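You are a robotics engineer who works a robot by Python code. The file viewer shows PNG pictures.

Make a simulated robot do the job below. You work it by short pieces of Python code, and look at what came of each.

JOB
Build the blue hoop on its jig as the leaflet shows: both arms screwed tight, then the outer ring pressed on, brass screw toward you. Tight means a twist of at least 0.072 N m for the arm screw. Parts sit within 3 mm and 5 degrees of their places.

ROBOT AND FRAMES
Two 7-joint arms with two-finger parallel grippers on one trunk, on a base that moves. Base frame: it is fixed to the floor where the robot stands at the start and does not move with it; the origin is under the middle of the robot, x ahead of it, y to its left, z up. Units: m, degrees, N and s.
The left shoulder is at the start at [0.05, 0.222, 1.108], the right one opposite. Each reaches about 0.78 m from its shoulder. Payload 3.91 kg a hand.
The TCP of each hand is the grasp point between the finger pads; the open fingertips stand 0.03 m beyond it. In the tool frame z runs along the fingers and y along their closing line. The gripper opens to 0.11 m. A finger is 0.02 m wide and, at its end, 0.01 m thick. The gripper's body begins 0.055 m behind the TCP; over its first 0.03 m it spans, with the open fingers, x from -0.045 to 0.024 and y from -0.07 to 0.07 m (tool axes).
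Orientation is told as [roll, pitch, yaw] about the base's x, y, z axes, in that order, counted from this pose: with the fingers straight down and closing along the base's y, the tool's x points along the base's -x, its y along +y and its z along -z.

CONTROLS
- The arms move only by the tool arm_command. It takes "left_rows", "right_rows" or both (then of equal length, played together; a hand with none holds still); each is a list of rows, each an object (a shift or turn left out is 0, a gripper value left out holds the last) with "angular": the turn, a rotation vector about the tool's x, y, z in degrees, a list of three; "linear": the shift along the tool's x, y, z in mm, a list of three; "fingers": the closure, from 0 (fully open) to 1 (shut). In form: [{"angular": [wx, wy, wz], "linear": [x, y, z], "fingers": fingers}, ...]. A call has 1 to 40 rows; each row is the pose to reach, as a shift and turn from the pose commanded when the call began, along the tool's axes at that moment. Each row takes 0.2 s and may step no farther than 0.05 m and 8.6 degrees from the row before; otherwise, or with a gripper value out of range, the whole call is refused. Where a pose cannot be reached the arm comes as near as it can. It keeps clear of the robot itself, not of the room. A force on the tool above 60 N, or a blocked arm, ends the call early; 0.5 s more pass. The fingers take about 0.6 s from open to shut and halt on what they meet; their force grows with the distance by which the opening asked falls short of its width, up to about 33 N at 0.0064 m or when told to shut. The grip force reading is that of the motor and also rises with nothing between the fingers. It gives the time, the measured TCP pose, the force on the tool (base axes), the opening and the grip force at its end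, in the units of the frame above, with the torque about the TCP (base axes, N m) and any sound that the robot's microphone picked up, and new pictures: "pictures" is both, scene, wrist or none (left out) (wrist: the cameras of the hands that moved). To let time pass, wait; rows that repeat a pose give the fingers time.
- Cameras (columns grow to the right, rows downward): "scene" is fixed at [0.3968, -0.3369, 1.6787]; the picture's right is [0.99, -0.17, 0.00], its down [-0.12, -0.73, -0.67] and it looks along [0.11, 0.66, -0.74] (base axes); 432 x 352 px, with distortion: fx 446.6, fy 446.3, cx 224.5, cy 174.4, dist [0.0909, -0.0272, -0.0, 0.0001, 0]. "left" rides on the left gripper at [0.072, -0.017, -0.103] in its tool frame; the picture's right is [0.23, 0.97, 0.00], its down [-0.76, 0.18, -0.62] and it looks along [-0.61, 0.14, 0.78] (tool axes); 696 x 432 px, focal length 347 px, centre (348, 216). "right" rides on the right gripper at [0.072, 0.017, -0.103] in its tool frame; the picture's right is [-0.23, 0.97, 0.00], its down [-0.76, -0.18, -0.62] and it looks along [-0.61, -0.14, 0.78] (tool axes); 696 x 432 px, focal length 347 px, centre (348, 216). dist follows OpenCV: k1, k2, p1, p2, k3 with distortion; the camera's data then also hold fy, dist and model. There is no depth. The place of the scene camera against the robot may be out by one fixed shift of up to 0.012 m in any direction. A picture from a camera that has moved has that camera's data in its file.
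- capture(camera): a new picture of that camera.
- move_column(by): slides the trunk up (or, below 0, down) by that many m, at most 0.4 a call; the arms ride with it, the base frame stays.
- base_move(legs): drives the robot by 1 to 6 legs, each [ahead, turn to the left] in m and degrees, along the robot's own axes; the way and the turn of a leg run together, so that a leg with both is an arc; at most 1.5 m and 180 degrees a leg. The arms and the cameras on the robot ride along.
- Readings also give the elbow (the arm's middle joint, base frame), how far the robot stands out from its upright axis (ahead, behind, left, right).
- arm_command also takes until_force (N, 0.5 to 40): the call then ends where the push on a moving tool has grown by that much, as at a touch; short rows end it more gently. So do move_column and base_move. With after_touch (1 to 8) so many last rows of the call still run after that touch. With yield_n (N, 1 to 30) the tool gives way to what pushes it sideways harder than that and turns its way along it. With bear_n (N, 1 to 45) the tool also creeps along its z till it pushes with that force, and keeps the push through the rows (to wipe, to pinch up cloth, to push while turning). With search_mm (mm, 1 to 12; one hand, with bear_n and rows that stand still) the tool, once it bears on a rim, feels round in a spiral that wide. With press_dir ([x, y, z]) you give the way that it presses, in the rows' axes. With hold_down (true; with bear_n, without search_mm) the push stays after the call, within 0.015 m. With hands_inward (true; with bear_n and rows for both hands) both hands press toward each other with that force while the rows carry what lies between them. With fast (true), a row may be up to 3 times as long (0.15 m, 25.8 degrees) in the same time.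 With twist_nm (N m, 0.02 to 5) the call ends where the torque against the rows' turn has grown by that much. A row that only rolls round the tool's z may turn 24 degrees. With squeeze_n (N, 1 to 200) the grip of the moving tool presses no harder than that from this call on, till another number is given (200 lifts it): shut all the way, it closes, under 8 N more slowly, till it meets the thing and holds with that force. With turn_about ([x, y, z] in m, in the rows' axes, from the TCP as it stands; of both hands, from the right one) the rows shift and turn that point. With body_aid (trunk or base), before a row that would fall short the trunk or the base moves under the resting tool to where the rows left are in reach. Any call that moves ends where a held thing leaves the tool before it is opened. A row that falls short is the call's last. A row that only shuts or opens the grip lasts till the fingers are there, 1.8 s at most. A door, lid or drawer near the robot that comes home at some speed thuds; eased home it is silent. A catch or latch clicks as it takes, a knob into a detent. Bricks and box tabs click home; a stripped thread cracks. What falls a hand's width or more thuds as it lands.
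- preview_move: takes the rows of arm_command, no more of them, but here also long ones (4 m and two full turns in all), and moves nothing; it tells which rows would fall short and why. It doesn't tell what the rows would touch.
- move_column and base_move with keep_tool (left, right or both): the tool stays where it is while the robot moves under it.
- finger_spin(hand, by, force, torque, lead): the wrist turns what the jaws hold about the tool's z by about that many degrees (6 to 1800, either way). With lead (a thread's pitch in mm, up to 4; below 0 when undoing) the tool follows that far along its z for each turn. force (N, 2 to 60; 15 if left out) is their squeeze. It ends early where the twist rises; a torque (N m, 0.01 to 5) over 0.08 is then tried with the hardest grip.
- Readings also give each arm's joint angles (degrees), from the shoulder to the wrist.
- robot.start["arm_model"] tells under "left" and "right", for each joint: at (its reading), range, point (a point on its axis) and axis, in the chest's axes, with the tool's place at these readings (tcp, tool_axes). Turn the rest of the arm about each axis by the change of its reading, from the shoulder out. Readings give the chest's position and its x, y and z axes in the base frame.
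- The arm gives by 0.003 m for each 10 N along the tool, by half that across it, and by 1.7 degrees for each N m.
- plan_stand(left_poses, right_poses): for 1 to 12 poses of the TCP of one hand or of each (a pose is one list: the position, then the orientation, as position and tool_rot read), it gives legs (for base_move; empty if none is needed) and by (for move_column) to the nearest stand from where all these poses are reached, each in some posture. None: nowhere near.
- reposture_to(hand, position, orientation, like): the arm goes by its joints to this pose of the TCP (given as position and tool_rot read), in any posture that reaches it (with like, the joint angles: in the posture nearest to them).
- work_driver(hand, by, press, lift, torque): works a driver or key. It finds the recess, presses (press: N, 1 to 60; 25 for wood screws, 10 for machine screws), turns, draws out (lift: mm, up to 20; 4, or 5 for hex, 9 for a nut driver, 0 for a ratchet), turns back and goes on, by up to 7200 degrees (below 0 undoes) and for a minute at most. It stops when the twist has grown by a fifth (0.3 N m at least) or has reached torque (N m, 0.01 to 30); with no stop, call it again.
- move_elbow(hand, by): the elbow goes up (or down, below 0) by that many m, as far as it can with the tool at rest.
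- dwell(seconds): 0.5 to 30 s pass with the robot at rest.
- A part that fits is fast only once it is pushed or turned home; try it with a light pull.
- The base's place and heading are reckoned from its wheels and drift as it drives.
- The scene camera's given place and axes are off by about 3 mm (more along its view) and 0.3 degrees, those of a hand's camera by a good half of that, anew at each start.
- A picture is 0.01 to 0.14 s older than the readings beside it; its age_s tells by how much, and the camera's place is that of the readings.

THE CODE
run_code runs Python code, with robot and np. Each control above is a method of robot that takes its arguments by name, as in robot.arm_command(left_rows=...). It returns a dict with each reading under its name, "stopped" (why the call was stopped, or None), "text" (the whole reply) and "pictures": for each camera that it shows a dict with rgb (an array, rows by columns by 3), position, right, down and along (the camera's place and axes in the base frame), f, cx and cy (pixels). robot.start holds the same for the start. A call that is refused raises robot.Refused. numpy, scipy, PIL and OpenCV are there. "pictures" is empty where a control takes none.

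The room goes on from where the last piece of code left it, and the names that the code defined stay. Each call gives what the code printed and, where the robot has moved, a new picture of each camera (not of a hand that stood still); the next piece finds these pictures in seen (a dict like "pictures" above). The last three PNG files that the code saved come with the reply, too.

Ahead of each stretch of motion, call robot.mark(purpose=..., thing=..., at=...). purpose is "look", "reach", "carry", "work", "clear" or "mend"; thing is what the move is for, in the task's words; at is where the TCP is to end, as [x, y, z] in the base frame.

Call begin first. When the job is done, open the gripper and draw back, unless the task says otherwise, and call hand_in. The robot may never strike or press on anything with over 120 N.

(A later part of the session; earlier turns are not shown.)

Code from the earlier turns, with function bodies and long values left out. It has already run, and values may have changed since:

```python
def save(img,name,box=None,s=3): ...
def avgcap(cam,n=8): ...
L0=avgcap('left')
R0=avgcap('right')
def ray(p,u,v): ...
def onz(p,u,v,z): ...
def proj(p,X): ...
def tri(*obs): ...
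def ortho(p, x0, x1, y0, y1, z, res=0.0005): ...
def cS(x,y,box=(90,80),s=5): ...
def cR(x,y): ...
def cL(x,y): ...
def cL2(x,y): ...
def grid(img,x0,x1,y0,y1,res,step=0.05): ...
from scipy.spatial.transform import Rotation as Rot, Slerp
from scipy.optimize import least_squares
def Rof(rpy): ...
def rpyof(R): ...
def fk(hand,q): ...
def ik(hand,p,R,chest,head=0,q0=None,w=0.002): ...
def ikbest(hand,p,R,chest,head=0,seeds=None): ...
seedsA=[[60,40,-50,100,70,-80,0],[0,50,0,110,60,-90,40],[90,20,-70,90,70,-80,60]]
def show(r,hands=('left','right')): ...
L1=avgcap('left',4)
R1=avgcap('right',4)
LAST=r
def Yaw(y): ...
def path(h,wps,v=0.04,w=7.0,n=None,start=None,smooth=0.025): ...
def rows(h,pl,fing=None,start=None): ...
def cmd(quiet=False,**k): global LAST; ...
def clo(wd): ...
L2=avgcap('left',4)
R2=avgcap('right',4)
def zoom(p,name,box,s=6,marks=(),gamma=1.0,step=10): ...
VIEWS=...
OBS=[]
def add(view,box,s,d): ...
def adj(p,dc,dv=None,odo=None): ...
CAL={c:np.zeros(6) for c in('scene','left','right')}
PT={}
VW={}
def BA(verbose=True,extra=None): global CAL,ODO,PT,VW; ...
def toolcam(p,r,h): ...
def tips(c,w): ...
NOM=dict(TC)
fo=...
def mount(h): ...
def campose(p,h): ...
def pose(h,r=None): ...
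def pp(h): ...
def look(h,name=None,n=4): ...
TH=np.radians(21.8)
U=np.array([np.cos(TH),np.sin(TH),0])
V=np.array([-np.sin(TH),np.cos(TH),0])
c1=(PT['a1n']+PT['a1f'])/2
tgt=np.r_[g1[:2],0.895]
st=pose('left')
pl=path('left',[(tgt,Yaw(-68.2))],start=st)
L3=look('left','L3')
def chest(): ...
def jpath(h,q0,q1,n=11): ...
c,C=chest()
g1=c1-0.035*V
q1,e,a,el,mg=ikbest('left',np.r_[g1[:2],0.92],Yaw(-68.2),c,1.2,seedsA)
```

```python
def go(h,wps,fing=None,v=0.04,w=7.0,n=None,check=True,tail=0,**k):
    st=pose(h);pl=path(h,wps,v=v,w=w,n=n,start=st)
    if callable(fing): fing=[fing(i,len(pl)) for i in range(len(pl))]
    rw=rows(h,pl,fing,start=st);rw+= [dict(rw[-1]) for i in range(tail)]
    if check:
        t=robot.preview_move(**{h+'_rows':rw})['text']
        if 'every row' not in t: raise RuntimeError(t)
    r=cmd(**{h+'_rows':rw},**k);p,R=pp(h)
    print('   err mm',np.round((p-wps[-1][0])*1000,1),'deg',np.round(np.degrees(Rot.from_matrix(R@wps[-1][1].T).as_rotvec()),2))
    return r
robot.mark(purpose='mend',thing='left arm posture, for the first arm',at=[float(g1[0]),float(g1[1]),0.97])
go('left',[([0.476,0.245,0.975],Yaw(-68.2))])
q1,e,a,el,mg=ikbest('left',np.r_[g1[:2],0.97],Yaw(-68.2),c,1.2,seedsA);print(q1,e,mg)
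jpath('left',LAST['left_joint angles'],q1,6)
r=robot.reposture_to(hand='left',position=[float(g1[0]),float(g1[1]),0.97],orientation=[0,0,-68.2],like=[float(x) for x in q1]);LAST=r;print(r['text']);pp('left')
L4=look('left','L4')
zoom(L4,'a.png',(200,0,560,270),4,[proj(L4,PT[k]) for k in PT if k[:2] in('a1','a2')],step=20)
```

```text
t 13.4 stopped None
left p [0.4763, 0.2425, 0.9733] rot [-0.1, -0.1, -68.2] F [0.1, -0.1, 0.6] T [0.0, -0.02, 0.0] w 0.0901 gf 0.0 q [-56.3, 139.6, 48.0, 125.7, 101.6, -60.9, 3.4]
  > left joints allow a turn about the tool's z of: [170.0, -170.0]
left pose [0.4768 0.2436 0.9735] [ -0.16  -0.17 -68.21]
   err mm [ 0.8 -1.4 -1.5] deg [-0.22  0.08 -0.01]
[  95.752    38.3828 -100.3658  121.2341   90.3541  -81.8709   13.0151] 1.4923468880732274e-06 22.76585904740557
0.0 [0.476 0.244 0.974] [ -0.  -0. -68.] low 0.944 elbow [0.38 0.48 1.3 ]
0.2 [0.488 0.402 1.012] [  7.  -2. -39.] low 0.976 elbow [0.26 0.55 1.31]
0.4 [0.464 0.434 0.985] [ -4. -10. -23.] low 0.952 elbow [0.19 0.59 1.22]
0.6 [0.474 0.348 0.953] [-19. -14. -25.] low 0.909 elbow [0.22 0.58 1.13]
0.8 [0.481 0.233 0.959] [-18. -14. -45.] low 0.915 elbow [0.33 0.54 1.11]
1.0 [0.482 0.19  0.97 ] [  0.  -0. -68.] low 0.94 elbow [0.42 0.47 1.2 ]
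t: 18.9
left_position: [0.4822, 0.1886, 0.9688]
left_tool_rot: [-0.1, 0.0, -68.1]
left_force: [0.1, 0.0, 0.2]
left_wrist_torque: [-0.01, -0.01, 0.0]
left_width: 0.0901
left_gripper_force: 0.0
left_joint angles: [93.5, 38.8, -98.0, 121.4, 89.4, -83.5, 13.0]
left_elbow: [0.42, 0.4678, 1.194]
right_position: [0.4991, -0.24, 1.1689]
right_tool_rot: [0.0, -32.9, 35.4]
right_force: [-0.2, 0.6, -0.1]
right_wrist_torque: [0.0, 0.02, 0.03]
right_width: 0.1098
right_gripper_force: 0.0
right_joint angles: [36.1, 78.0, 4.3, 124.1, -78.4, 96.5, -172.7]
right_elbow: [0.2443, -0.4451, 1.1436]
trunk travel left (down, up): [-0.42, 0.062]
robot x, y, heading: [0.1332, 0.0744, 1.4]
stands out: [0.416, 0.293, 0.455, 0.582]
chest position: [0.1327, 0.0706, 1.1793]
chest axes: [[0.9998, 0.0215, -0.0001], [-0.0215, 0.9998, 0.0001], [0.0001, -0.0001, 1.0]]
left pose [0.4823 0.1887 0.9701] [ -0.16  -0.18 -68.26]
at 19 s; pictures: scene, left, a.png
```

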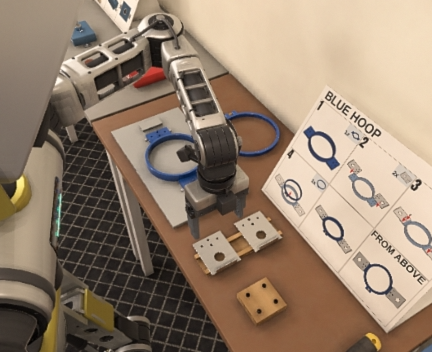

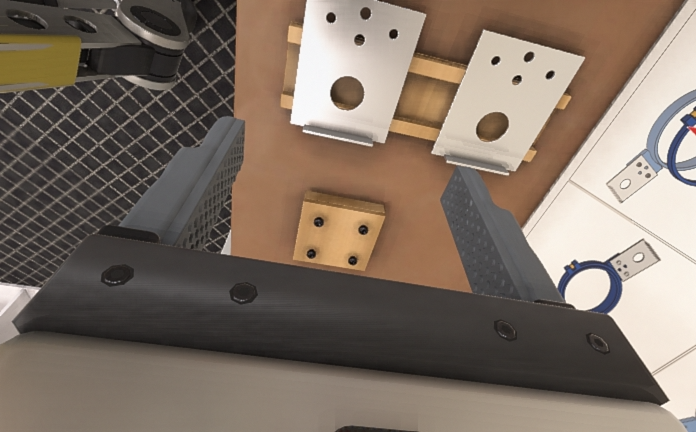

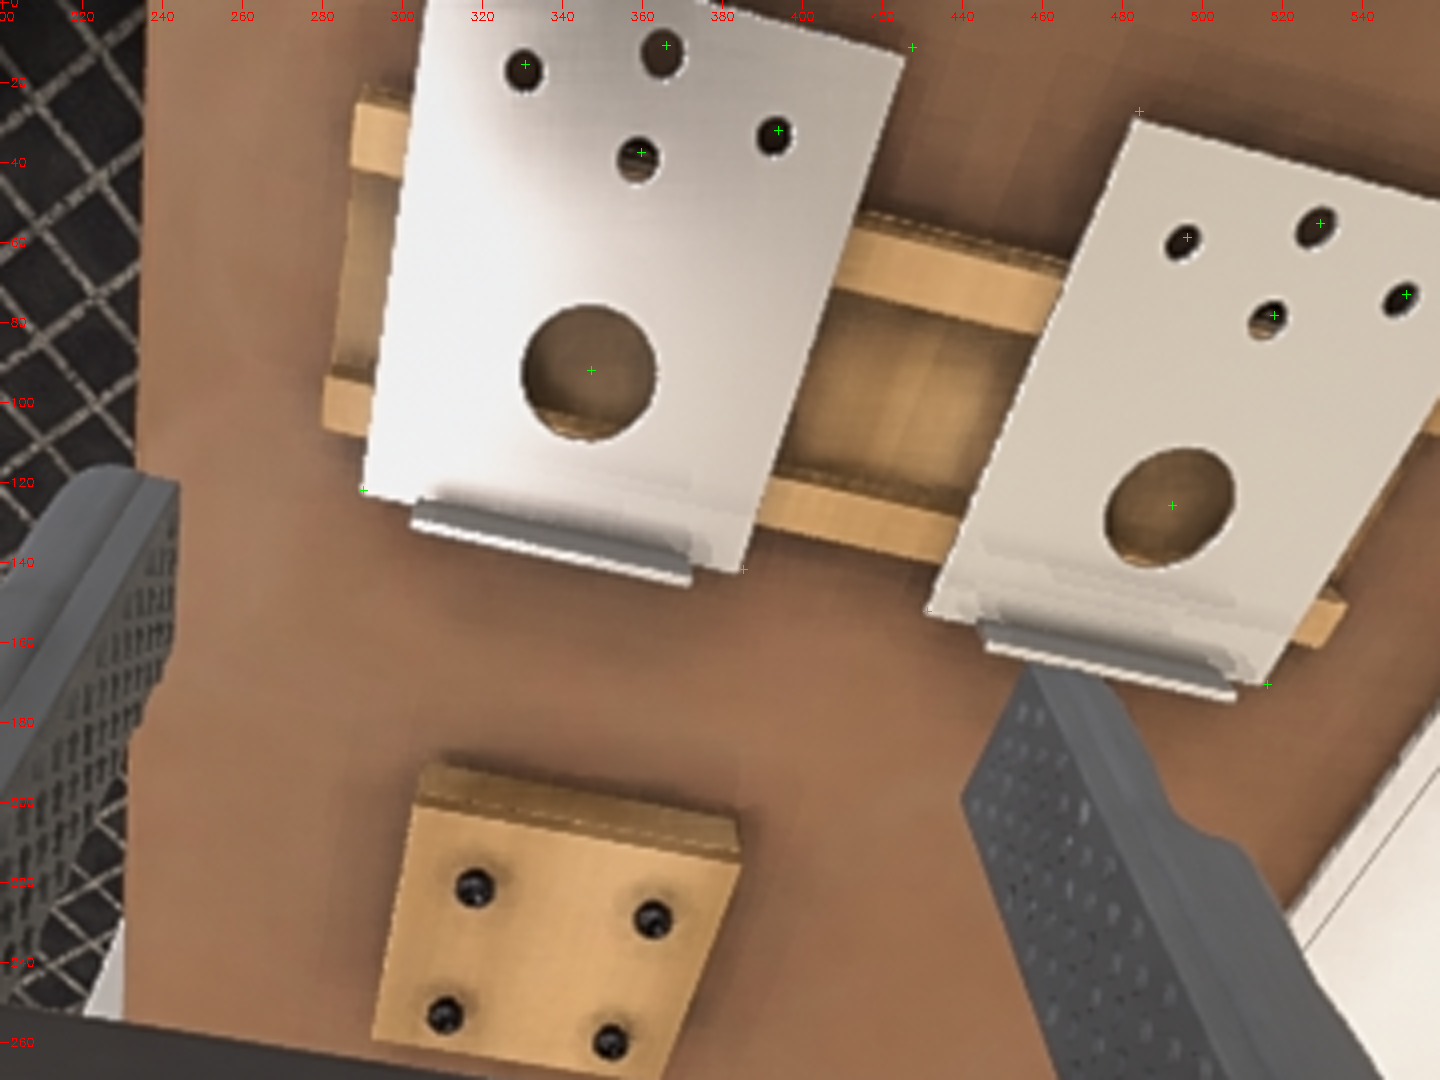

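```python
add('L3',(200,0),4,{'a1n':(401,409),'a1f':(690,472),'a1pi':(558,391),'a1po':(536,496),'a1big':(491,703),'a1cin':(292,267),'a1cif':(836,395),'a1cof':(669,892),'a1con':(244,817),'a2n':(1157,578),'a2pi':(1308,563),'a2po':(1254,652),'a2f':(1404,633),'a2cin':(1097,457),'a2con':(875,931),'lip1n':(293,861),'lip1f':(611,914)})
add('L4',(200,0),4,{'a1n':(524,71),'a1f':(774,136),'a1pi':(663,55),'a1po':(638,161),'a1big':(590,374),'a1cif':(905,57),'a1cof':(740,573),'a1con':(361,491),'a2n':(1183,243),'a2pi':(1316,228),'a2po':(1268,320),'a2f':(1401,299),'a2cin':(1134,119),'a2con':(926,611),'a2cof':(1266,686),'a2big':(1170,507),'lip1n':(411,523),'lip1f':(691,582),'sNL':(475,887),'sFL':(652,919),'sNR':(445,1014),'sFR':(610,1042),'wNL':(414,803),'wFL':(742,862),'wNR':(373,1038)})
import inspect
SV=[0.0007]*3+[0.0017]*3
def BA(verbose=True):
    global CAL,PT,VW,ODO
    from collections import Counter
    cnt=Counter(o[1] for o in OBS);names=[k for k in cnt if cnt[k]>1];ob=[o for o in OBS if cnt[o[1]]>1]
    vn=list(VIEWS);cams=['scene','left','right']
    X0=[PT[k] if k in PT else tri(*[(VIEWS[o[0]][0],o[2],o[3]) for o in ob if o[1]==k])[0] for k in names]
    idx={v:[i for i,o in enumerate(ob) if o[0]==v] for v in vn};pi=np.array([names.index(o[1]) for o in ob]);uv=np.array([o[2:4] for o in ob])
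    vn=[v for v in vn if idx[v]]
    sc=np.r_[[0.008]*3,[0.01]*3,[0.0017]*3,[0.0035]*3,[0.0017]*3,[0.0035]*3,0.006,0.006,0.015,np.tile(SV,len(vn))]
    n=len(sc)
    def views(x):
        y=x[:n]*sc
        return {v:adj(VIEWS[v][0],y[6*cams.index(VIEWS[v][1]):][:6],y[21+6*i:27+6*i],y[18:21] if VIEWS[v][2] else None) for i,v in enumerate(vn)}
    def f(x):
        V_=views(x);X=x[n:].reshape(-1,3)/1000;e=np.zeros_like(uv)
        for v in vn: e[idx[v]]=proj(V_[v],X[pi[idx[v]]])-uv[idx[v]]
        c=adj(NOM,(x[:n]*sc)[6:12])
        ex=np.concatenate([proj(c,[sx*0.0095,sy*w/2,ZT])-[u,v] for w,sx,sy,u,v in fo])/0.8
        return np.r_[e.ravel()/0.25,x[:n],ex]
    s=least_squares(f,np.r_[np.zeros(n),np.ravel(X0)*1000],loss='soft_l1',f_scale=2.5,max_nfev=25)
    y=s.x[:n]*sc;CAL={c:y[6*i:6*i+6] for i,c in enumerate(cams)};ODO=y[18:21]
    PT=dict(zip(names,s.x[n:].reshape(-1,3)/1000));VW=views(s.x)
    e=f(s.x)[:2*len(ob)].reshape(-1,2)*0.25
    if verbose:
        print('cost',s.cost,'rms',np.sqrt((e**2).mean()),'odo',ODO,'fing',np.round(f(s.x)[-12:],1))
        for c in cams: print(c,CAL[c][:3]*1000,np.degrees(CAL[c][3:]))
        for i,v in enumerate(vn): print('  ',v,np.round(y[21+6*i:24+6*i]*1000,2),np.round(np.degrees(y[24+6*i:27+6*i]),2))
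        for o,ee in zip(ob,e):
            if np.abs(ee).max()>0.9: print('bad',o[:2],ee)
mp,mR=mount('left');NOM=dict(position=mp,right=mR[:,0],down=mR[:,1],along=mR[:,2],f=346.9,cx=348.,cy=216.)
for ZT in (0.030,0.027,0.0285):
    print('ZT',ZT);BA()
for k in sorted(PT): print(k,PT[k])
```

```text
ZT 0.03
cost 102.274295569667 rms 0.17281261404703682 odo [0.0016 0.0003 0.0021] fing [ 0.7  0.5  0.5 -0.8 -0.3  0.1 -0.5  0.4 -0.2 -0.4 -0.4  0.2]
scene [3.6649 5.149  4.4261] [ 0.1107  0.529  -0.1978]
left [-0.3358 -1.974   0.3152] [-0.0723 -0.2116  0.1518]
right [-0.2088 -0.2735  4.1396] [-0.2086  0.0384  0.0487]
   S0 [ 0.03 -0.01 -0.05] [ 0.   -0.01 -0.01]
   L0 [ 0.14 -0.26 -0.  ] [0.02 0.02 0.01]
   R0 [-0.12  0.26  0.19] [-0.    0.02  0.  ]
   L1 [-0.63 -0.34  0.78] [-0.03  0.05  0.01]
   R1 [ 0.4  -0.35 -0.65] [ 0.01 -0.07 -0.01]
   L2 [ 0.32  0.47 -0.36] [-0.01 -0.08  0.02]
   L3 [-0.29 -0.6  -0.43] [-0.04  0.1  -0.12]
   L4 [0.12 0.89 0.57] [-0.01 -0.04  0.04]
ZT 0.027
cost 99.94160416635118 rms 0.17224852318804104 odo [0.0018 0.0001 0.0024] fing [ 0.4  0.6  0.2 -0.7 -0.1  0.2 -0.4  0.5  0.  -0.4 -0.2  0.3]
scene [3.16   3.934  3.6662] [ 0.1469  0.5543 -0.2231]
left [-0.3504 -0.1908 -1.819 ] [-0.083  -0.2022  0.1615]
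right [-0.2324  0.6241  2.3834] [-0.2672  0.0667  0.0695]
   S0 [ 0.02 -0.01 -0.04] [ 0.   -0.02 -0.01]
   L0 [ 0.11 -0.28 -0.11] [0.01 0.03 0.01]
   R0 [-0.09  0.28  0.25] [0.   0.01 0.  ]
   L1 [-0.59 -0.47  0.66] [-0.03  0.05  0.  ]
   R1 [ 0.39 -0.39 -0.47] [ 0.01 -0.07 -0.01]
   L2 [ 0.34  0.48 -0.4 ] [-0.01 -0.07  0.01]
   L3 [-0.3  -0.51 -0.4 ] [-0.04  0.1  -0.12]
   L4 [0.09 0.99 0.55] [-0.   -0.03  0.04]
ZT 0.0285
cost 100.60436728246782 rms 0.17253033546691504 odo [0.0017 0.0002 0.0023] fing [ 0.5  0.5  0.3 -0.7 -0.2  0.1 -0.5  0.5 -0.1 -0.4 -0.3  0.3]
scene [3.4191 4.5319 4.0117] [ 0.128   0.5415 -0.2095]
left [-0.341  -1.0808 -0.7502] [-0.0772 -0.2076  0.1567]
right [-0.2183  0.1744  3.2408] [-0.2381  0.0511  0.0592]
   S0 [ 0.02 -0.01 -0.05] [ 0.   -0.02 -0.01]
   L0 [ 0.13 -0.27 -0.05] [0.01 0.02 0.01]
   R0 [-0.1   0.27  0.21] [0.   0.02 0.  ]
   L1 [-0.61 -0.4   0.72] [-0.03  0.05  0.  ]
   R1 [ 0.4  -0.37 -0.56] [ 0.01 -0.07 -0.01]
   L2 [ 0.33  0.48 -0.38] [-0.01 -0.08  0.01]
   L3 [-0.29 -0.55 -0.42] [-0.04  0.1  -0.12]
   L4 [0.1  0.94 0.56] [-0.01 -0.04  0.04]
a1big [0.4857 0.1813 0.8311]
a1cif [0.498  0.2485 0.831 ]
a1cin [0.4308 0.222  0.8317]
a1cof [0.5309 0.1666 0.8314]
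a1con [0.4636 0.1396 0.8314]
a1f [0.4885 0.2287 0.831 ]
a1n [0.4512 0.2138 0.8312]
a1pi [0.4673 0.2278 0.8312]
a1po [0.4728 0.2137 0.8312]
a2big [0.5881 0.2221 0.8309]
a2cif [0.5994 0.2904 0.8326]
a2cin [0.5331 0.2624 0.8309]
a2cof [0.633  0.2075 0.8322]
a2con [0.5659 0.1803 0.8312]
a2f [0.5906 0.2695 0.8314]
a2n [0.5535 0.2546 0.8314]
a2pi [0.5697 0.2685 0.8311]
a2po [0.5751 0.2546 0.8314]
bLfi [0.3962 0.6371 0.836 ]
bLfo [0.3853 0.662  0.8378]
bRfi [0.5005 0.3743 0.8363]
bRfo [0.5113 0.3471 0.8367]
bRni [0.445  0.3527 0.8372]
bRno [0.456  0.3251 0.8363]
hLf [0.401  0.5984 0.837 ]
hLn [0.3635 0.5835 0.8369]
hRf [0.478  0.4048 0.837 ]
hRn [0.4406 0.3899 0.8369]
jLf [0.4158 0.6048 0.836 ]
jRf [0.4938 0.4099 0.834 ]
jRn [0.4256 0.3825 0.8336]
jigFL [0.4478 0.7099 0.8285]
jigFR [0.5885 0.3563 0.8277]
jigNR [0.3942 0.2797 0.8258]
lip1f [0.5213 0.1629 0.8399]
lip1n [0.4725 0.1442 0.8416]
pRi [0.4563 0.4039 0.8441]
pRo [0.4623 0.3896 0.8411]
sFL [0.5638 0.0927 0.8408]
sFR [0.5787 0.0555 0.8409]
sNL [0.5267 0.078  0.8408]
sNR [0.5414 0.0408 0.8407]
tLf [0.4061 0.6174 0.8364]
tRf [0.4948 0.3943 0.8369]
tRn [0.4355 0.3707 0.8359]
tip [ 0.5604 -0.128   0.8253]
wFL [0.5739 0.1128 0.8342]
wFR [0.5995 0.0469 0.8366]
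wNL [0.506  0.0869 0.8361]
wNR [0.5328 0.0199 0.8364]
at 19 s; pictures: none, as the robot has not moved
```

```python
c1=(PT['a1n']+PT['a1f'])/2;g1=c1-0.035*V
robot.mark(purpose='reach',thing='first arm',at=[float(g1[0]),float(g1[1]),0.855])
go('left',[(np.r_[g1[:2],0.872],Yaw(-68.2))],v=0.03)
L5=look('left','L5')
zoom(L5,'a.png',(200,0,560,270),4,[proj(L5,PT[k]) for k in PT if k[:2] in('a1','a2')],step=20)
```

```text
t 20.3 stopped None
left p [0.4818, 0.1903, 0.872] rot [0.1, 0.4, -68.3] F [0.3, -0.9, -0.6] T [0.01, 0.01, 0.01] w 0.0901 gf 0.0 q [82.0, 36.4, -105.1, 116.3, 75.0, -75.7, 13.4]
  > left joints allow a turn about the tool's z of: [190.0, -160.0]
left pose [0.4821 0.1898 0.872 ] [  0.07   0.33 -68.2 ]
   err mm [-0.7  1.   0. ] deg [0.34 0.06 0.  ]
at 20 s; pictures: scene, left, a.png
```

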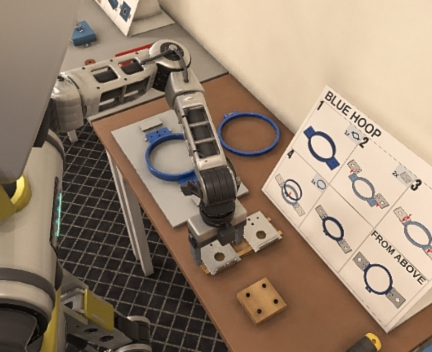

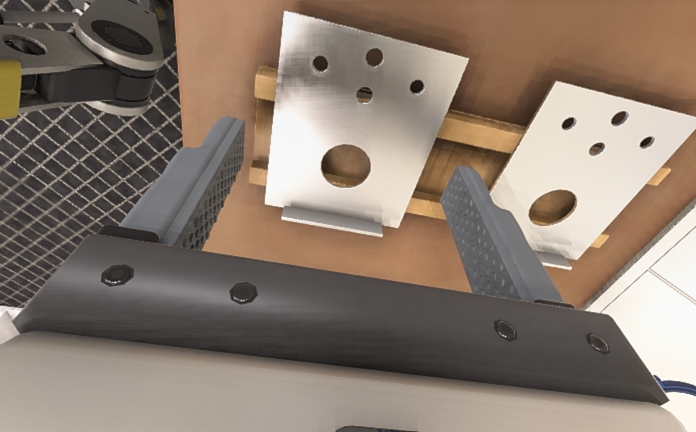

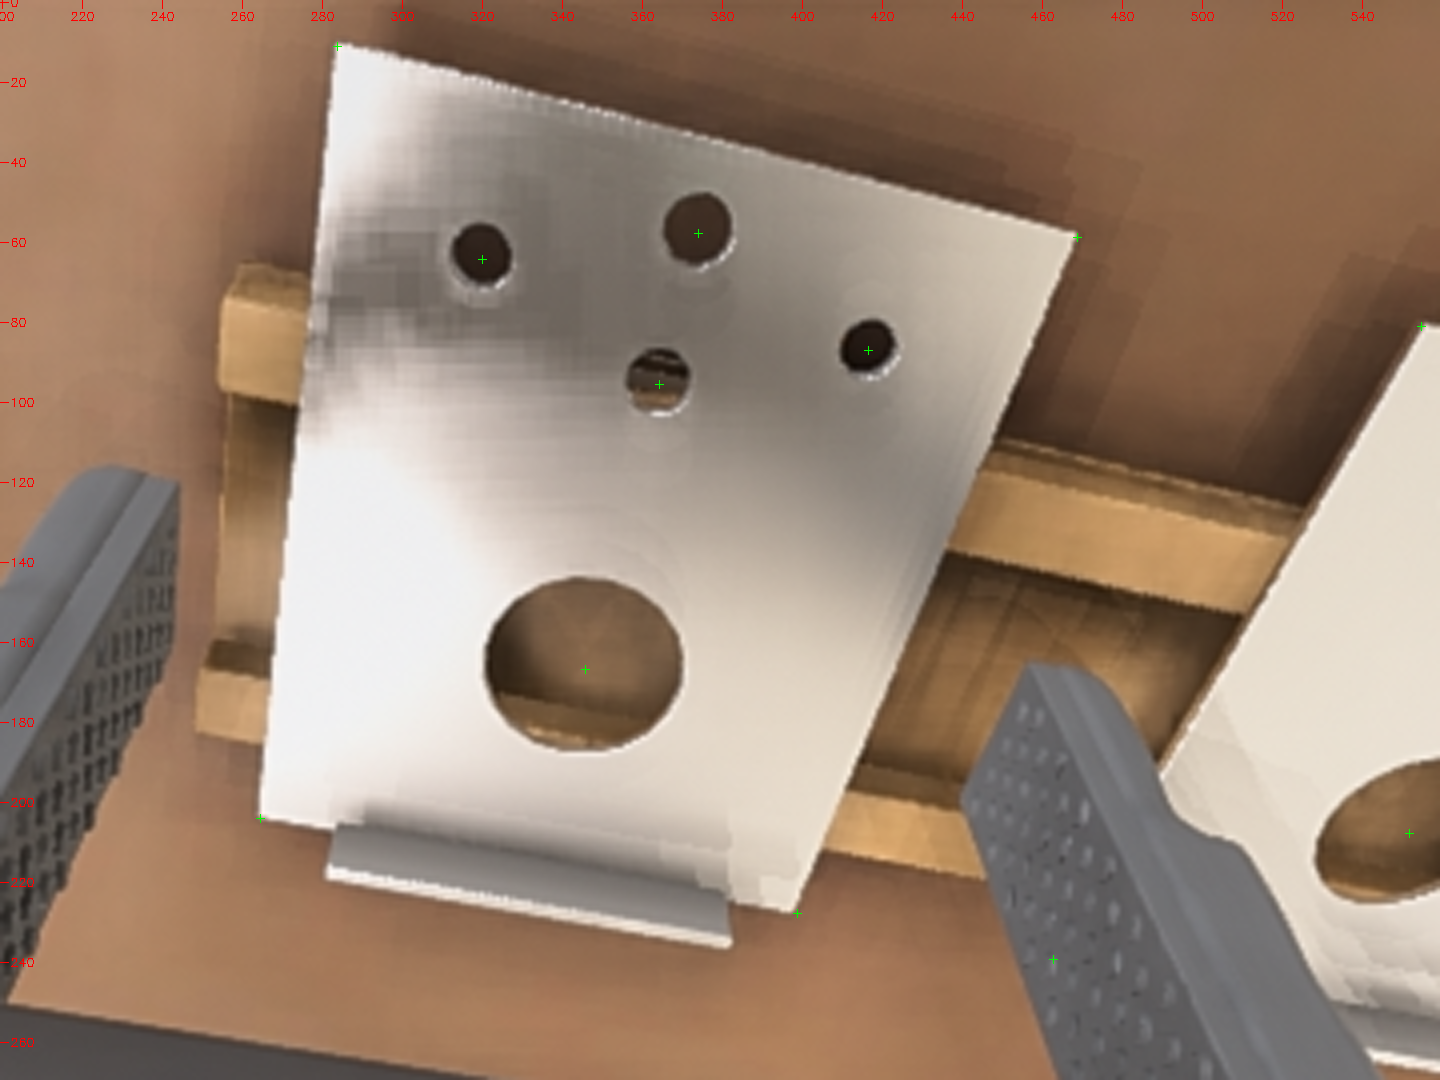

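```python
r=go('left',[(np.r_[g1[:2],0.8552],Yaw(-68.2))],v=0.006,until_force=4)
if r['stopped'] is None:
    r=cmd(left_rows=[{'fingers':clo(0.062)}]);pp('left')
L6=look('left','L6')
zoom(L6,'a.png',(200,0,560,270),4,[proj(L6,PT[k]) for k in PT if k[:2] in('a1','a2')],step=20)
```

```text
t 21.7 stopped None
left p [0.4829, 0.1887, 0.8531] rot [-0.1, -0.3, -68.2] F [-0.3, 0.2, 0.4] T [-0.03, -0.02, 0.04] w 0.0901 gf 0.0 q [80.2, 35.7, -106.7, 114.4, 72.9, -73.1, 13.0]
  > left joints allow a turn about the tool's z of: [190.0, -180.0]
left pose [0.4835 0.1884 0.8562] [ -0.11  -0.25 -68.26]
   err mm [ 0.7 -0.3  1. ] deg [-0.27  0.01 -0.06]
t 22.2 stopped None
left p [0.4828, 0.1886, 0.8531] rot [0.0, -0.3, -68.2] F [-0.7, -1.0, 0.7] T [0.0, 0.0, 0.0] w 0.0714 gf 31.5 q [80.2, 35.7, -106.7, 114.4, 72.9, -73.1, 13.0]
  > left joints allow a turn about the tool's z of: [190.0, -180.0]
left pose [0.4834 0.1883 0.8562] [ -0.07  -0.25 -68.27]
at 22 s; pictures: scene, left, a.png
```

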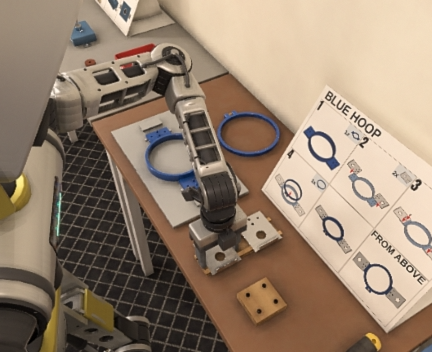

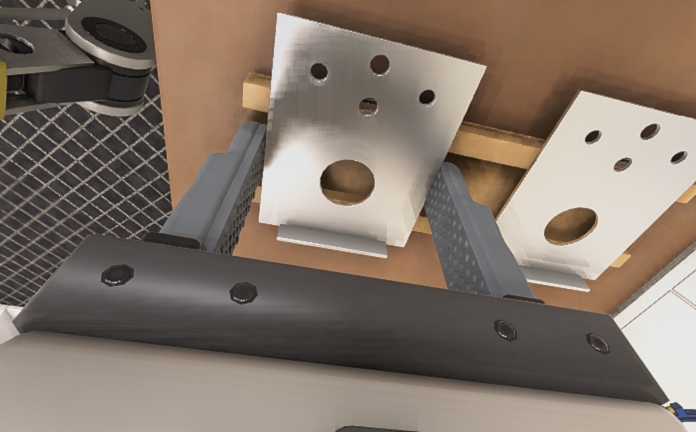

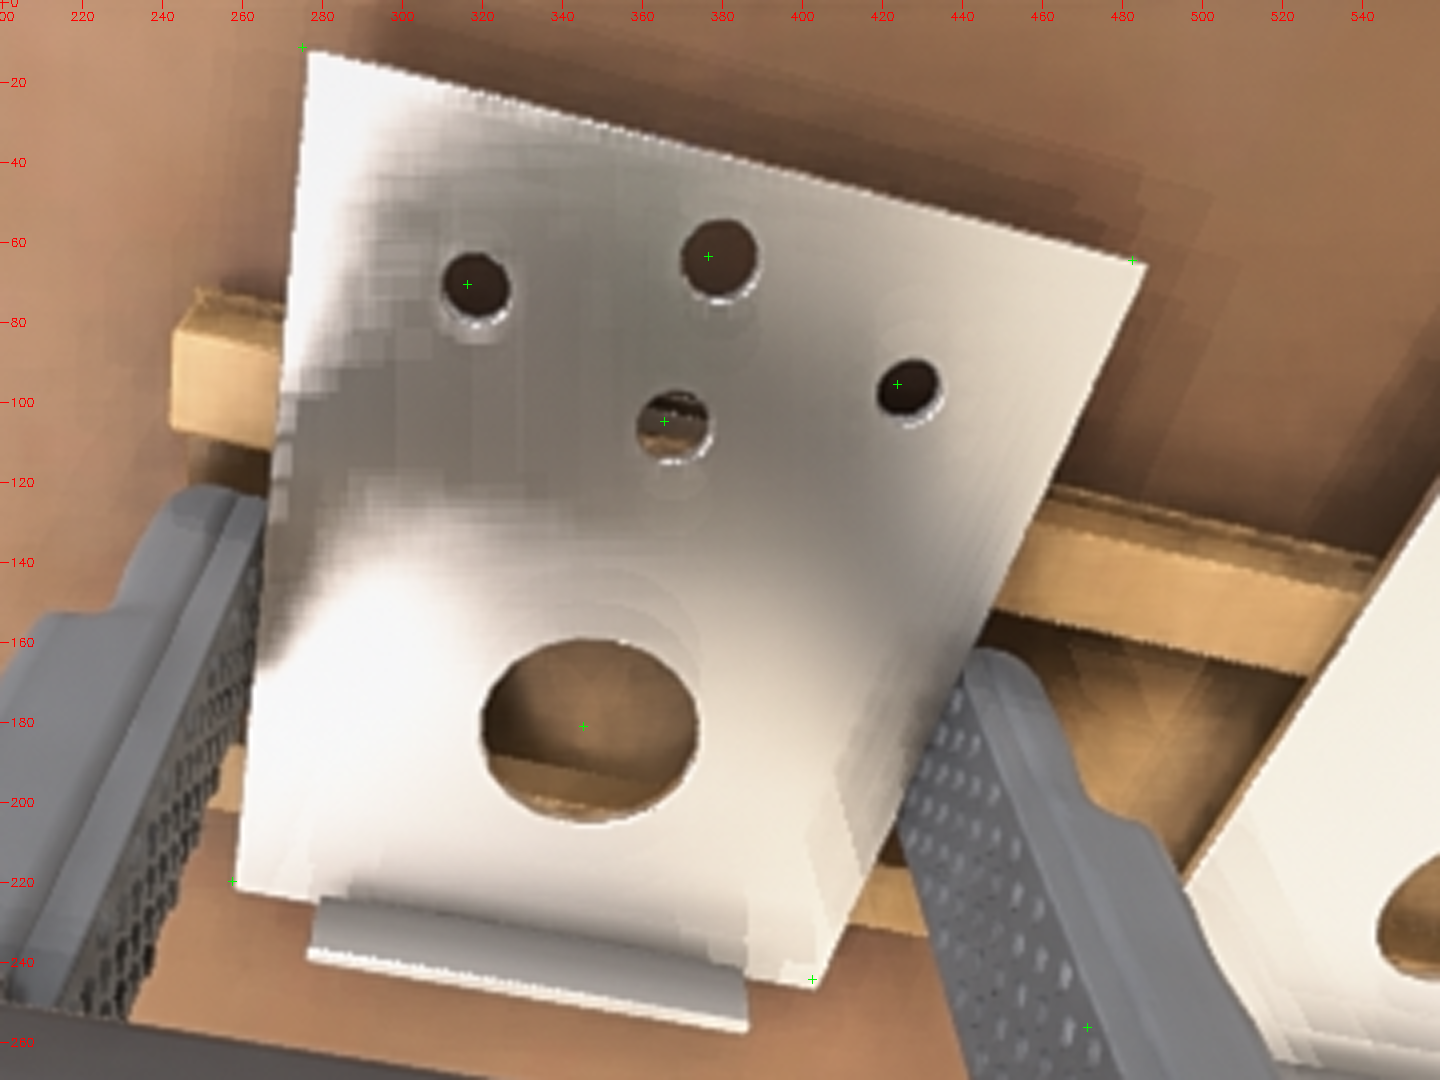

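```python
for k in sorted(PT):
    if k.startswith('a1'): print(k,np.round([(PT[k]-c1)@U*1000,(PT[k]-c1)@V*1000],1))
PM={'n':[-.02,0,0],'f':[.02,0,0],'pi':[0,.0075,0],'po':[0,-.0075,0],'big':[0,-.044,0],'cin':[-.036,.0152,0],'cif':[.036,.0152,0],'con':[-.036,-.074,0],'cof':[.036,-.074,0]}
def TCAM(h):
    mp,mR=mount(h);return adj(dict(position=mp,right=mR[:,0],down=mR[:,1],along=mR[:,2],f=346.9,cx=348.,cy=216.),CAL[h])
def pnp(cam,model,obs,p0,R0_,sp=0.01,sr=0.2):
    M=np.array([model[k] for k in obs],float);uv=np.array([obs[k] for k in obs],float)
    def f(x):
        R=Rot.from_rotvec(x[3:]).as_matrix()@R0_
        return np.r_[(proj(cam,M@R.T+p0+x[:3])-uv).ravel()/0.4,x[:3]/sp,x[3:]/sr]
    s=least_squares(f,np.zeros(6),x_scale=1e-3,loss='soft_l1',f_scale=2)
    print('pnp res',np.round(s.fun[:-6]*0.4,1))
    return p0+s.x[:3],Rot.from_rotvec(s.x[3:]).as_matrix()@R0_
def Z2(d,box,s): return {k:cS(x,y,box,s) for k,(x,y) in d.items()}
Rp0=np.array([[0,1,0],[1,0,0],[0,0,-1.]])  # plate axes in tool frame (columns)
ob=Z2({'n':(477,290),'f':(910,392),'pi':(721,262),'po':(674,427),'big':(590,731),'cin':(308,50),'cif':(1148,265),'con':(235,888),'cof':(817,989)},(200,0),4)
pP,RP=pnp(TCAM('left'),PM,ob,np.array([0.035,0,0.024]),Rp0)
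print(pP,np.degrees(Rot.from_matrix(RP@Rp0.T).as_rotvec()))
cR_=(PT['hRn']+PT['hRf'])/2;cL_=(PT['hLn']+PT['hLf'])/2
d=cL_-cR_;print(cR_,cL_,np.degrees(np.arctan2(-d[0],d[1])),np.linalg.norm(d))
```

```text
a1big [ -0.1 -43. ]
a1cif [36.3 14.9]
a1cin [-35.9  15.1]
a1cof [ 36.4 -73.4]
a1con [-36.  -73.5]
a1f [20.1  0. ]
a1n [-20.1  -0. ]
a1pi [0.1 7. ]
a1po [ 0.  -8.1]
pnp res [-0.2  0.4 -0.3  0.4 -0.1 -1.1  0.3 -0.9 -0.4  2.7  0.2  0.   0.2 -0.
  0.6  0.  -0.5 -0.2]
[0.0358 0.0005 0.0229] [-0.2187  0.9317 -0.0237]
[0.4593 0.3973 0.8369] [0.3823 0.591  0.837 ] 21.687764914612725 0.20839709678432455
at 22 s; pictures: none, as the robot has not moved
```

```python
PM.update({'pi':[0,.0071,0],'po':[0,-.0079,0],'big':[0,-.0431,0],'cin':[-.036,.015,0],'cif':[.036,.015,0],'con':[-.036,-.0732,0],'cof':[.036,-.0732,0]})
pP,RP=pnp(TCAM('left'),PM,ob,np.array([0.035,0,0.024]),Rp0)
print(pP,np.degrees(Rot.from_matrix(RP@Rp0.T).as_rotvec()))
TH=np.radians(21.7);U=np.array([np.cos(TH),np.sin(TH),0]);V=np.array([-np.sin(TH),np.cos(TH),0])
Rt=Yaw(-68.3);fin=cR_+[0,0,0.0018]-Rt@pP;print(fin)
robot.mark(purpose='carry',thing='first arm onto the right tab',at=[float(x) for x in fin])
p,_=pose('left')
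go('left',[(p+[0,0,0.022],Rt),(p*0.6+fin*0.4+[0,0,0.036],Rt),(fin+[0,0,0.014],Rt)],v=0.022)
L7=look('left','L7')
zoom(L7,'a.png',(200,0,560,270),4,[proj(L7,PT[k]) for k in PT if k[1] in 'R' or k[:3]=='jig'],step=20)
```

```text
pnp res [-0.2 -0.  -0.1  0.1 -0.2 -0.4  0.2 -0.1  0.   1.5  0.2 -0.   0.   0.1
  0.  -0.1  0.1 -0.3]
[0.036  0.0005 0.0228] [-0.0028  0.258   0.072 ]
[0.4721 0.3637 0.8615]
t 24.8 stopped None
left p [0.4711, 0.3656, 0.8734] rot [0.2, 0.2, -68.2] F [0.2, 0.6, -2.0] T [0.01, -0.02, -0.02] w 0.0714 gf 30.6 q [85.6, 70.0, -108.9, 121.6, 75.7, -71.4, -15.1]
  > left joints allow a turn about the tool's z of: [160.0, -190.0]
left pose [0.4702 0.3643 0.8733] [  0.25   0.07 -68.16]
   err mm [-2.   0.5 -2.2] deg [ 0.16 -0.2   0.14]
at 25 s; pictures: scene, left, a.png
```

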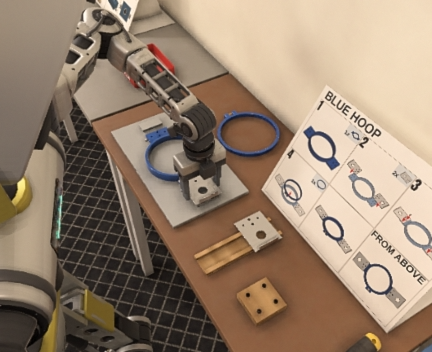

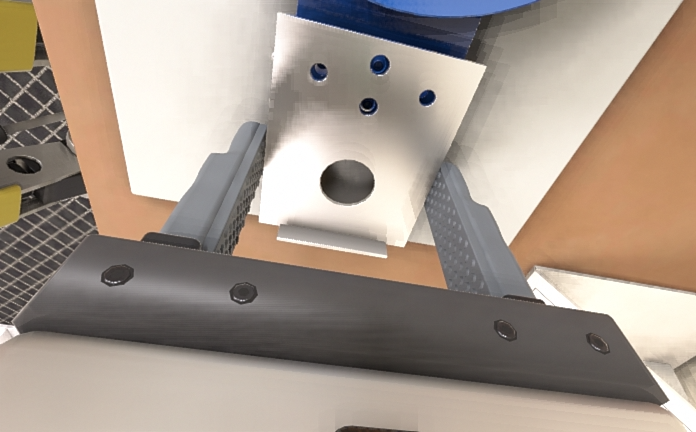

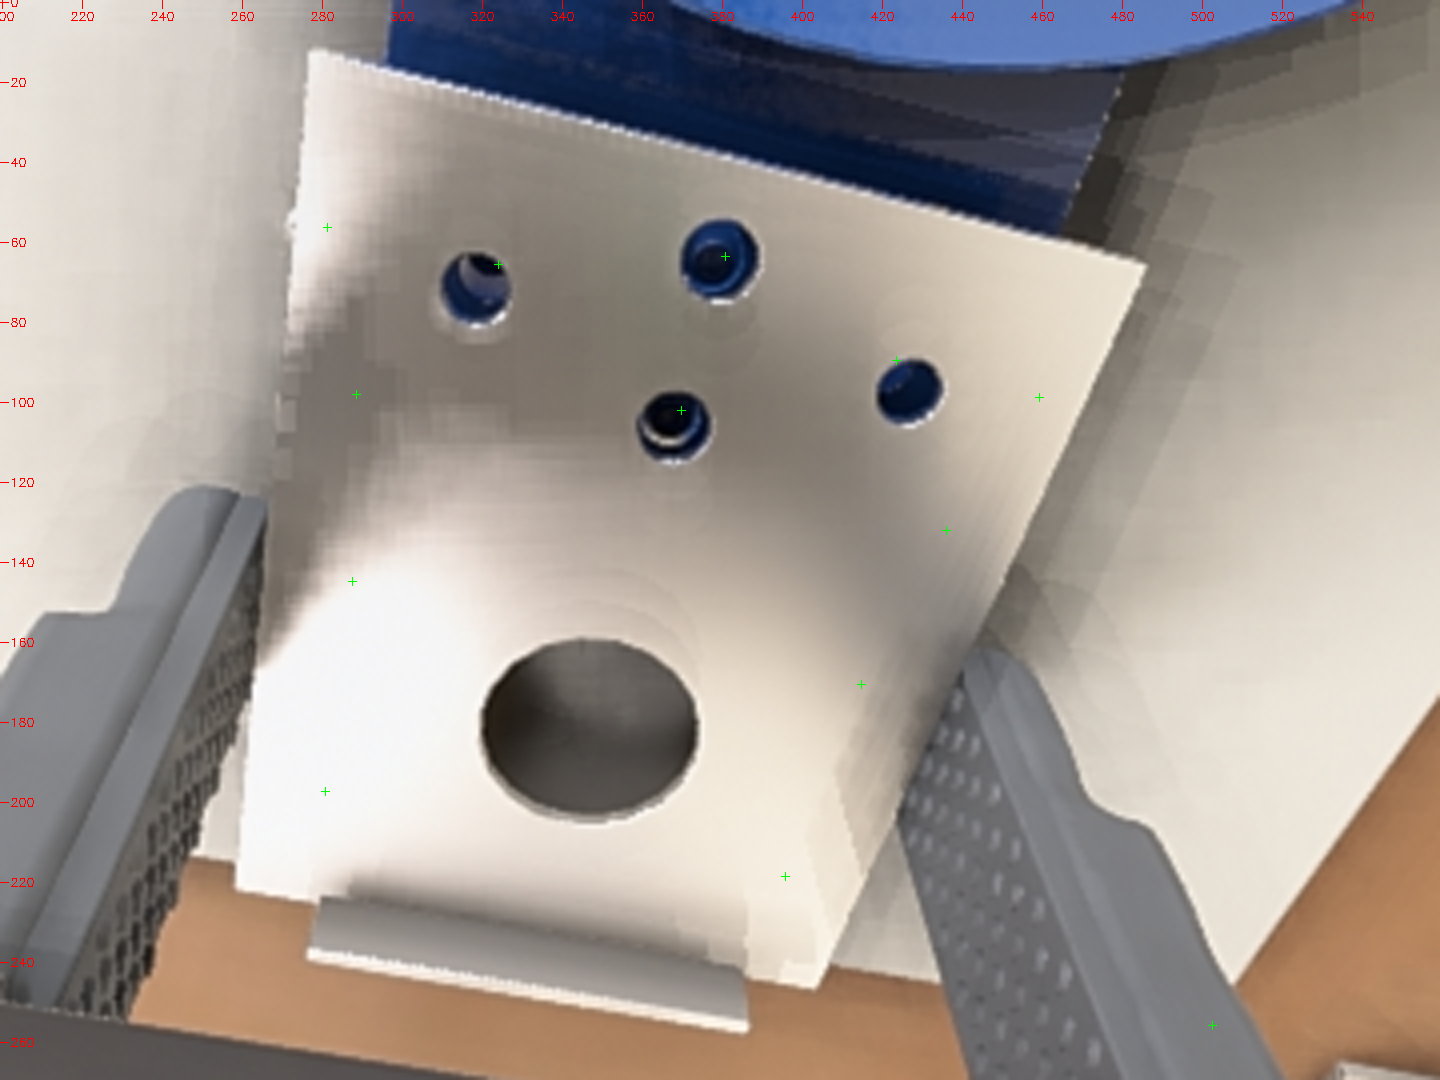

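```python
zoom(L7,'a.png',(300,45,445,125),11,gamma=0.6)
tc=TCAM('left')
for k,xy in (('pi',(711,260)),('po',(671,413))):
    for dz in (0.007,0.009):
        X=onz(tc,*cS(*xy,(200,0),4),pP[2]+dz);print(k,dz,(X-(pP+RP@PM[k]))*1000)
```

```text
pi 0.007 [-1.8461  0.191   7.032 ]
pi 0.009 [-2.3342  0.4651  9.032 ]
po 0.007 [-1.2856  0.2931  6.9644]
po 0.009 [-1.9914  0.5685  8.9644]
at 25 s; pictures: a.png
```

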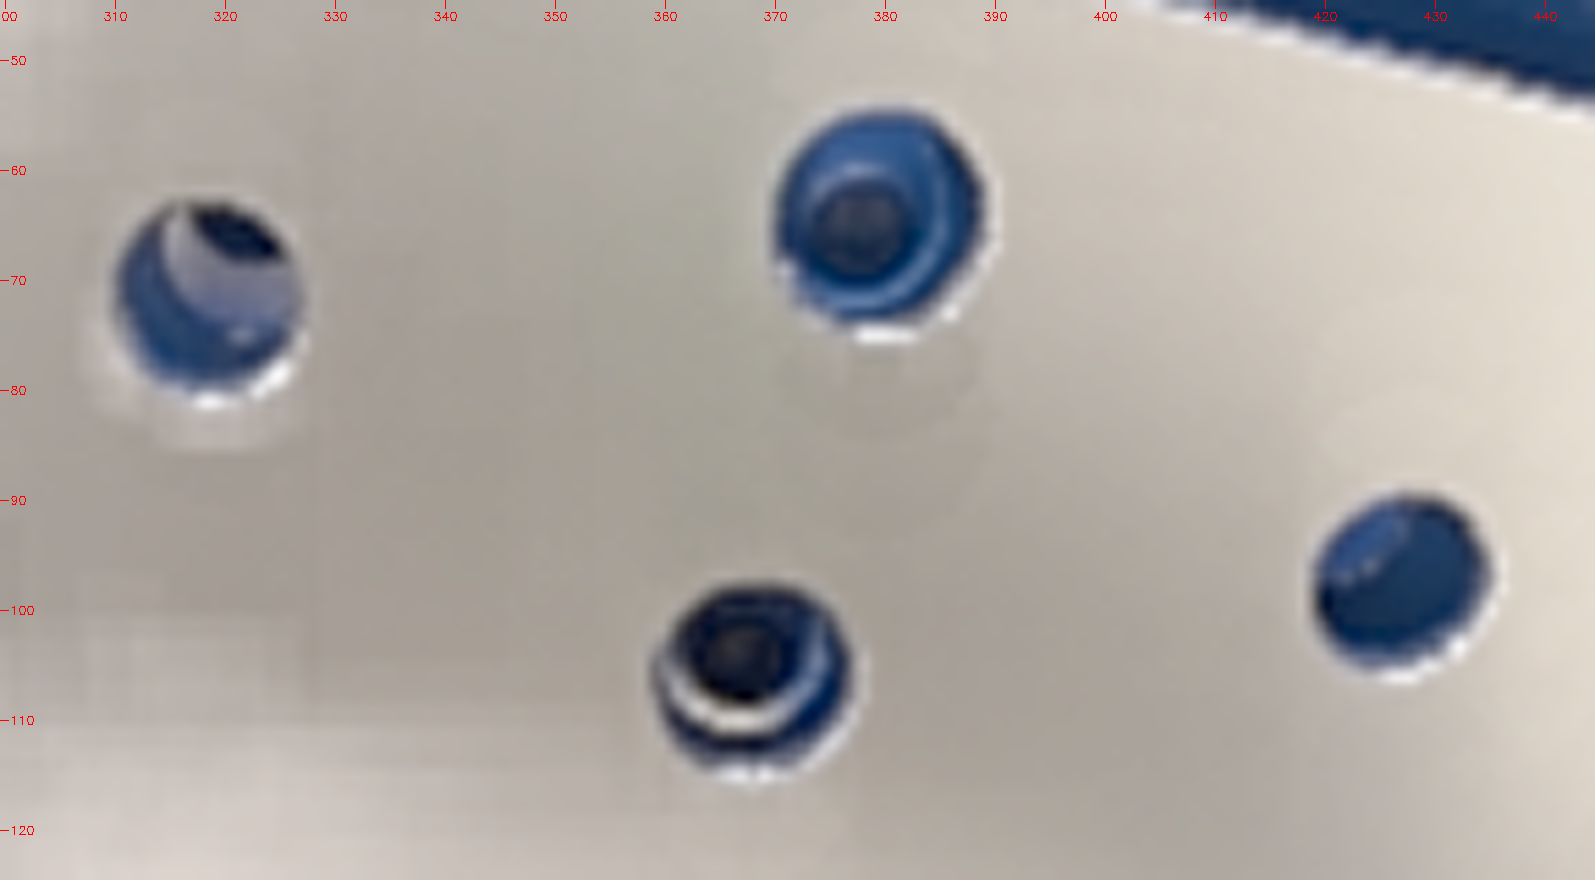

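```python
rw=[{'linear':[-1.2,0.2,1.5]},{'linear':[-1.7,0.3,3]}]+[{'linear':[-1.7,0.3,z]} for z in(5,7,9,10.5,12,13,14,15)]
r=cmd(left_rows=rw,until_force=4);pp('left')
L8=look('left','L8')
zoom(L8,'a.png',(300,45,445,125),11,gamma=0.6)
```

```text
t 27.1 stopped stopped in row 9 (left hand): the force on the tool changed by as much as was asked; the commanded pose now lies on the row's line, as far along as the tool got
left p [0.473, 0.3629, 0.8621] rot [0.1, 0.2, -68.2] F [0.7, 0.0, 0.8] T [-0.05, 0.01, 0.02] w 0.0714 gf 31.5 q [84.4, 68.4, -110.3, 120.0, 74.5, -69.3, -14.5]
  > left joints allow a turn about the tool's z of: [160.0, -190.0]
  > stopped in row 9 (left hand): the force on the tool changed by as much as was asked; the commanded pose now lies on the row's line, as far along as the tool got
left pose [0.4725 0.3628 0.8628] [  0.22   0.08 -68.1 ]
at 27 s; pictures: scene, left, a.png
```

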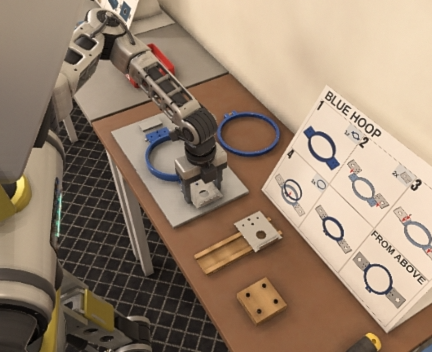

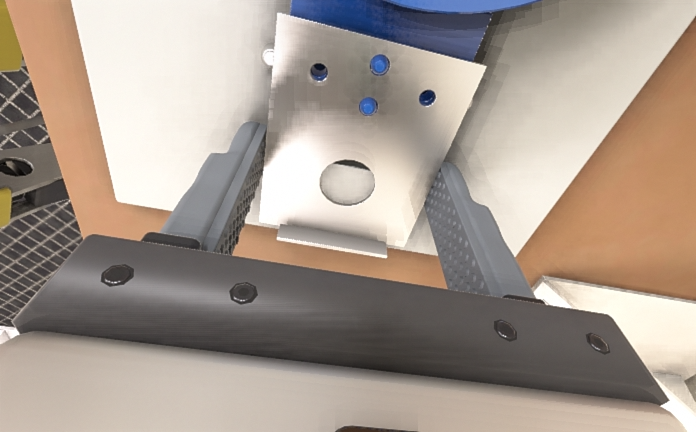

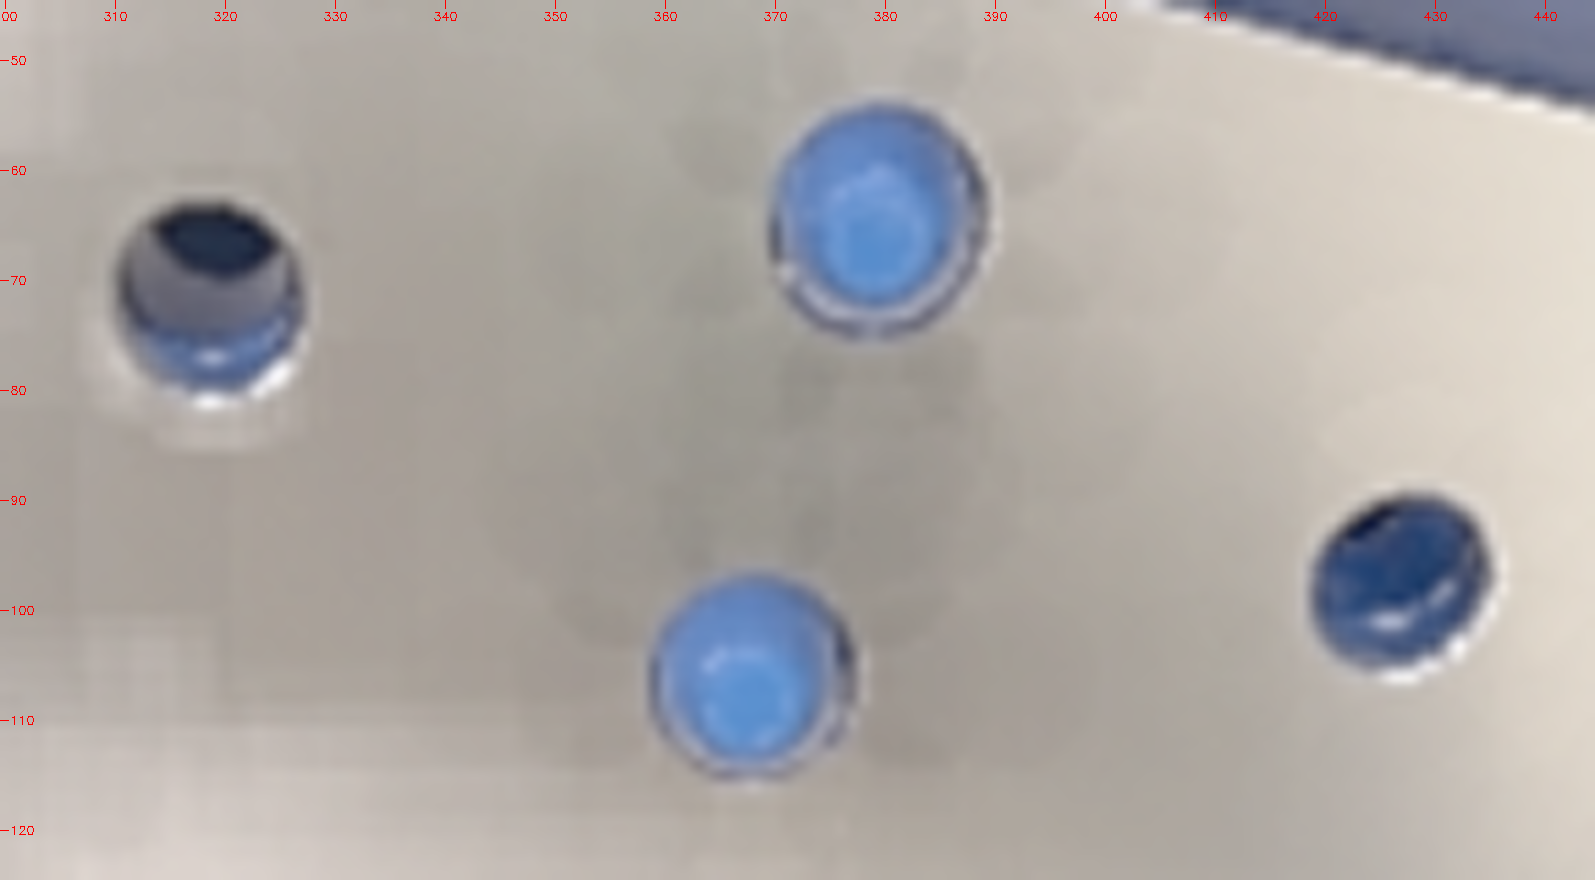

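```python
p,_=pose('left')
robot.mark(purpose='clear',thing='first arm',at=[float(p[0]),float(p[1]),0.89])
r=cmd(left_rows=[{'fingers':clo(0.09)}],quiet=True)
L9=look('left','L9')
c2=(PT['a2n']+PT['a2f'])/2;g2=c2-0.035*V;d=PT['a2f']-PT['a2n'];print(np.degrees(np.arctan2(d[1],d[0])))
robot.mark(purpose='reach',thing='second arm',at=[float(g2[0]),float(g2[1]),0.855])
go('left',[(p+[0,0,0.022],Rt),(p*0.6+np.r_[g2[:2],p[2]]*0.4+[0,0,0.04],Rt),(np.r_[g2[:2],0.89],Rt),(np.r_[g2[:2],0.872],Rt)],v=0.025)
L10=look('left','L10')
zoom(L9,'a.png',(300,45,445,125),11,gamma=0.6)
zoom(L10,'b.png',(200,0,560,270),4,[proj(L10,PT[k]) for k in PT if k[:2] in('a2',)],step=20)
```

```text
> left joints allow a turn about the tool's z of: [160.0, -190.0]
21.827231250246
t 30.2 stopped None
left p [0.5852, 0.2283, 0.8717] rot [0.1, 0.2, -68.2] F [-0.4, -0.2, 0.7] T [-0.02, 0.04, -0.01] w 0.0897 gf 0.0 q [83.2, 35.2, -103.4, 94.0, 82.8, -73.4, -8.9]
  > left joints allow a turn about the tool's z of: [160.0, -180.0]
left pose [0.5851 0.2291 0.8724] [  0.18   0.14 -68.15]
   err mm [ 0.1 -0.4  0.4] deg [ 0.19 -0.11  0.14]
at 30 s; pictures: scene, left, a.png, b.png
```

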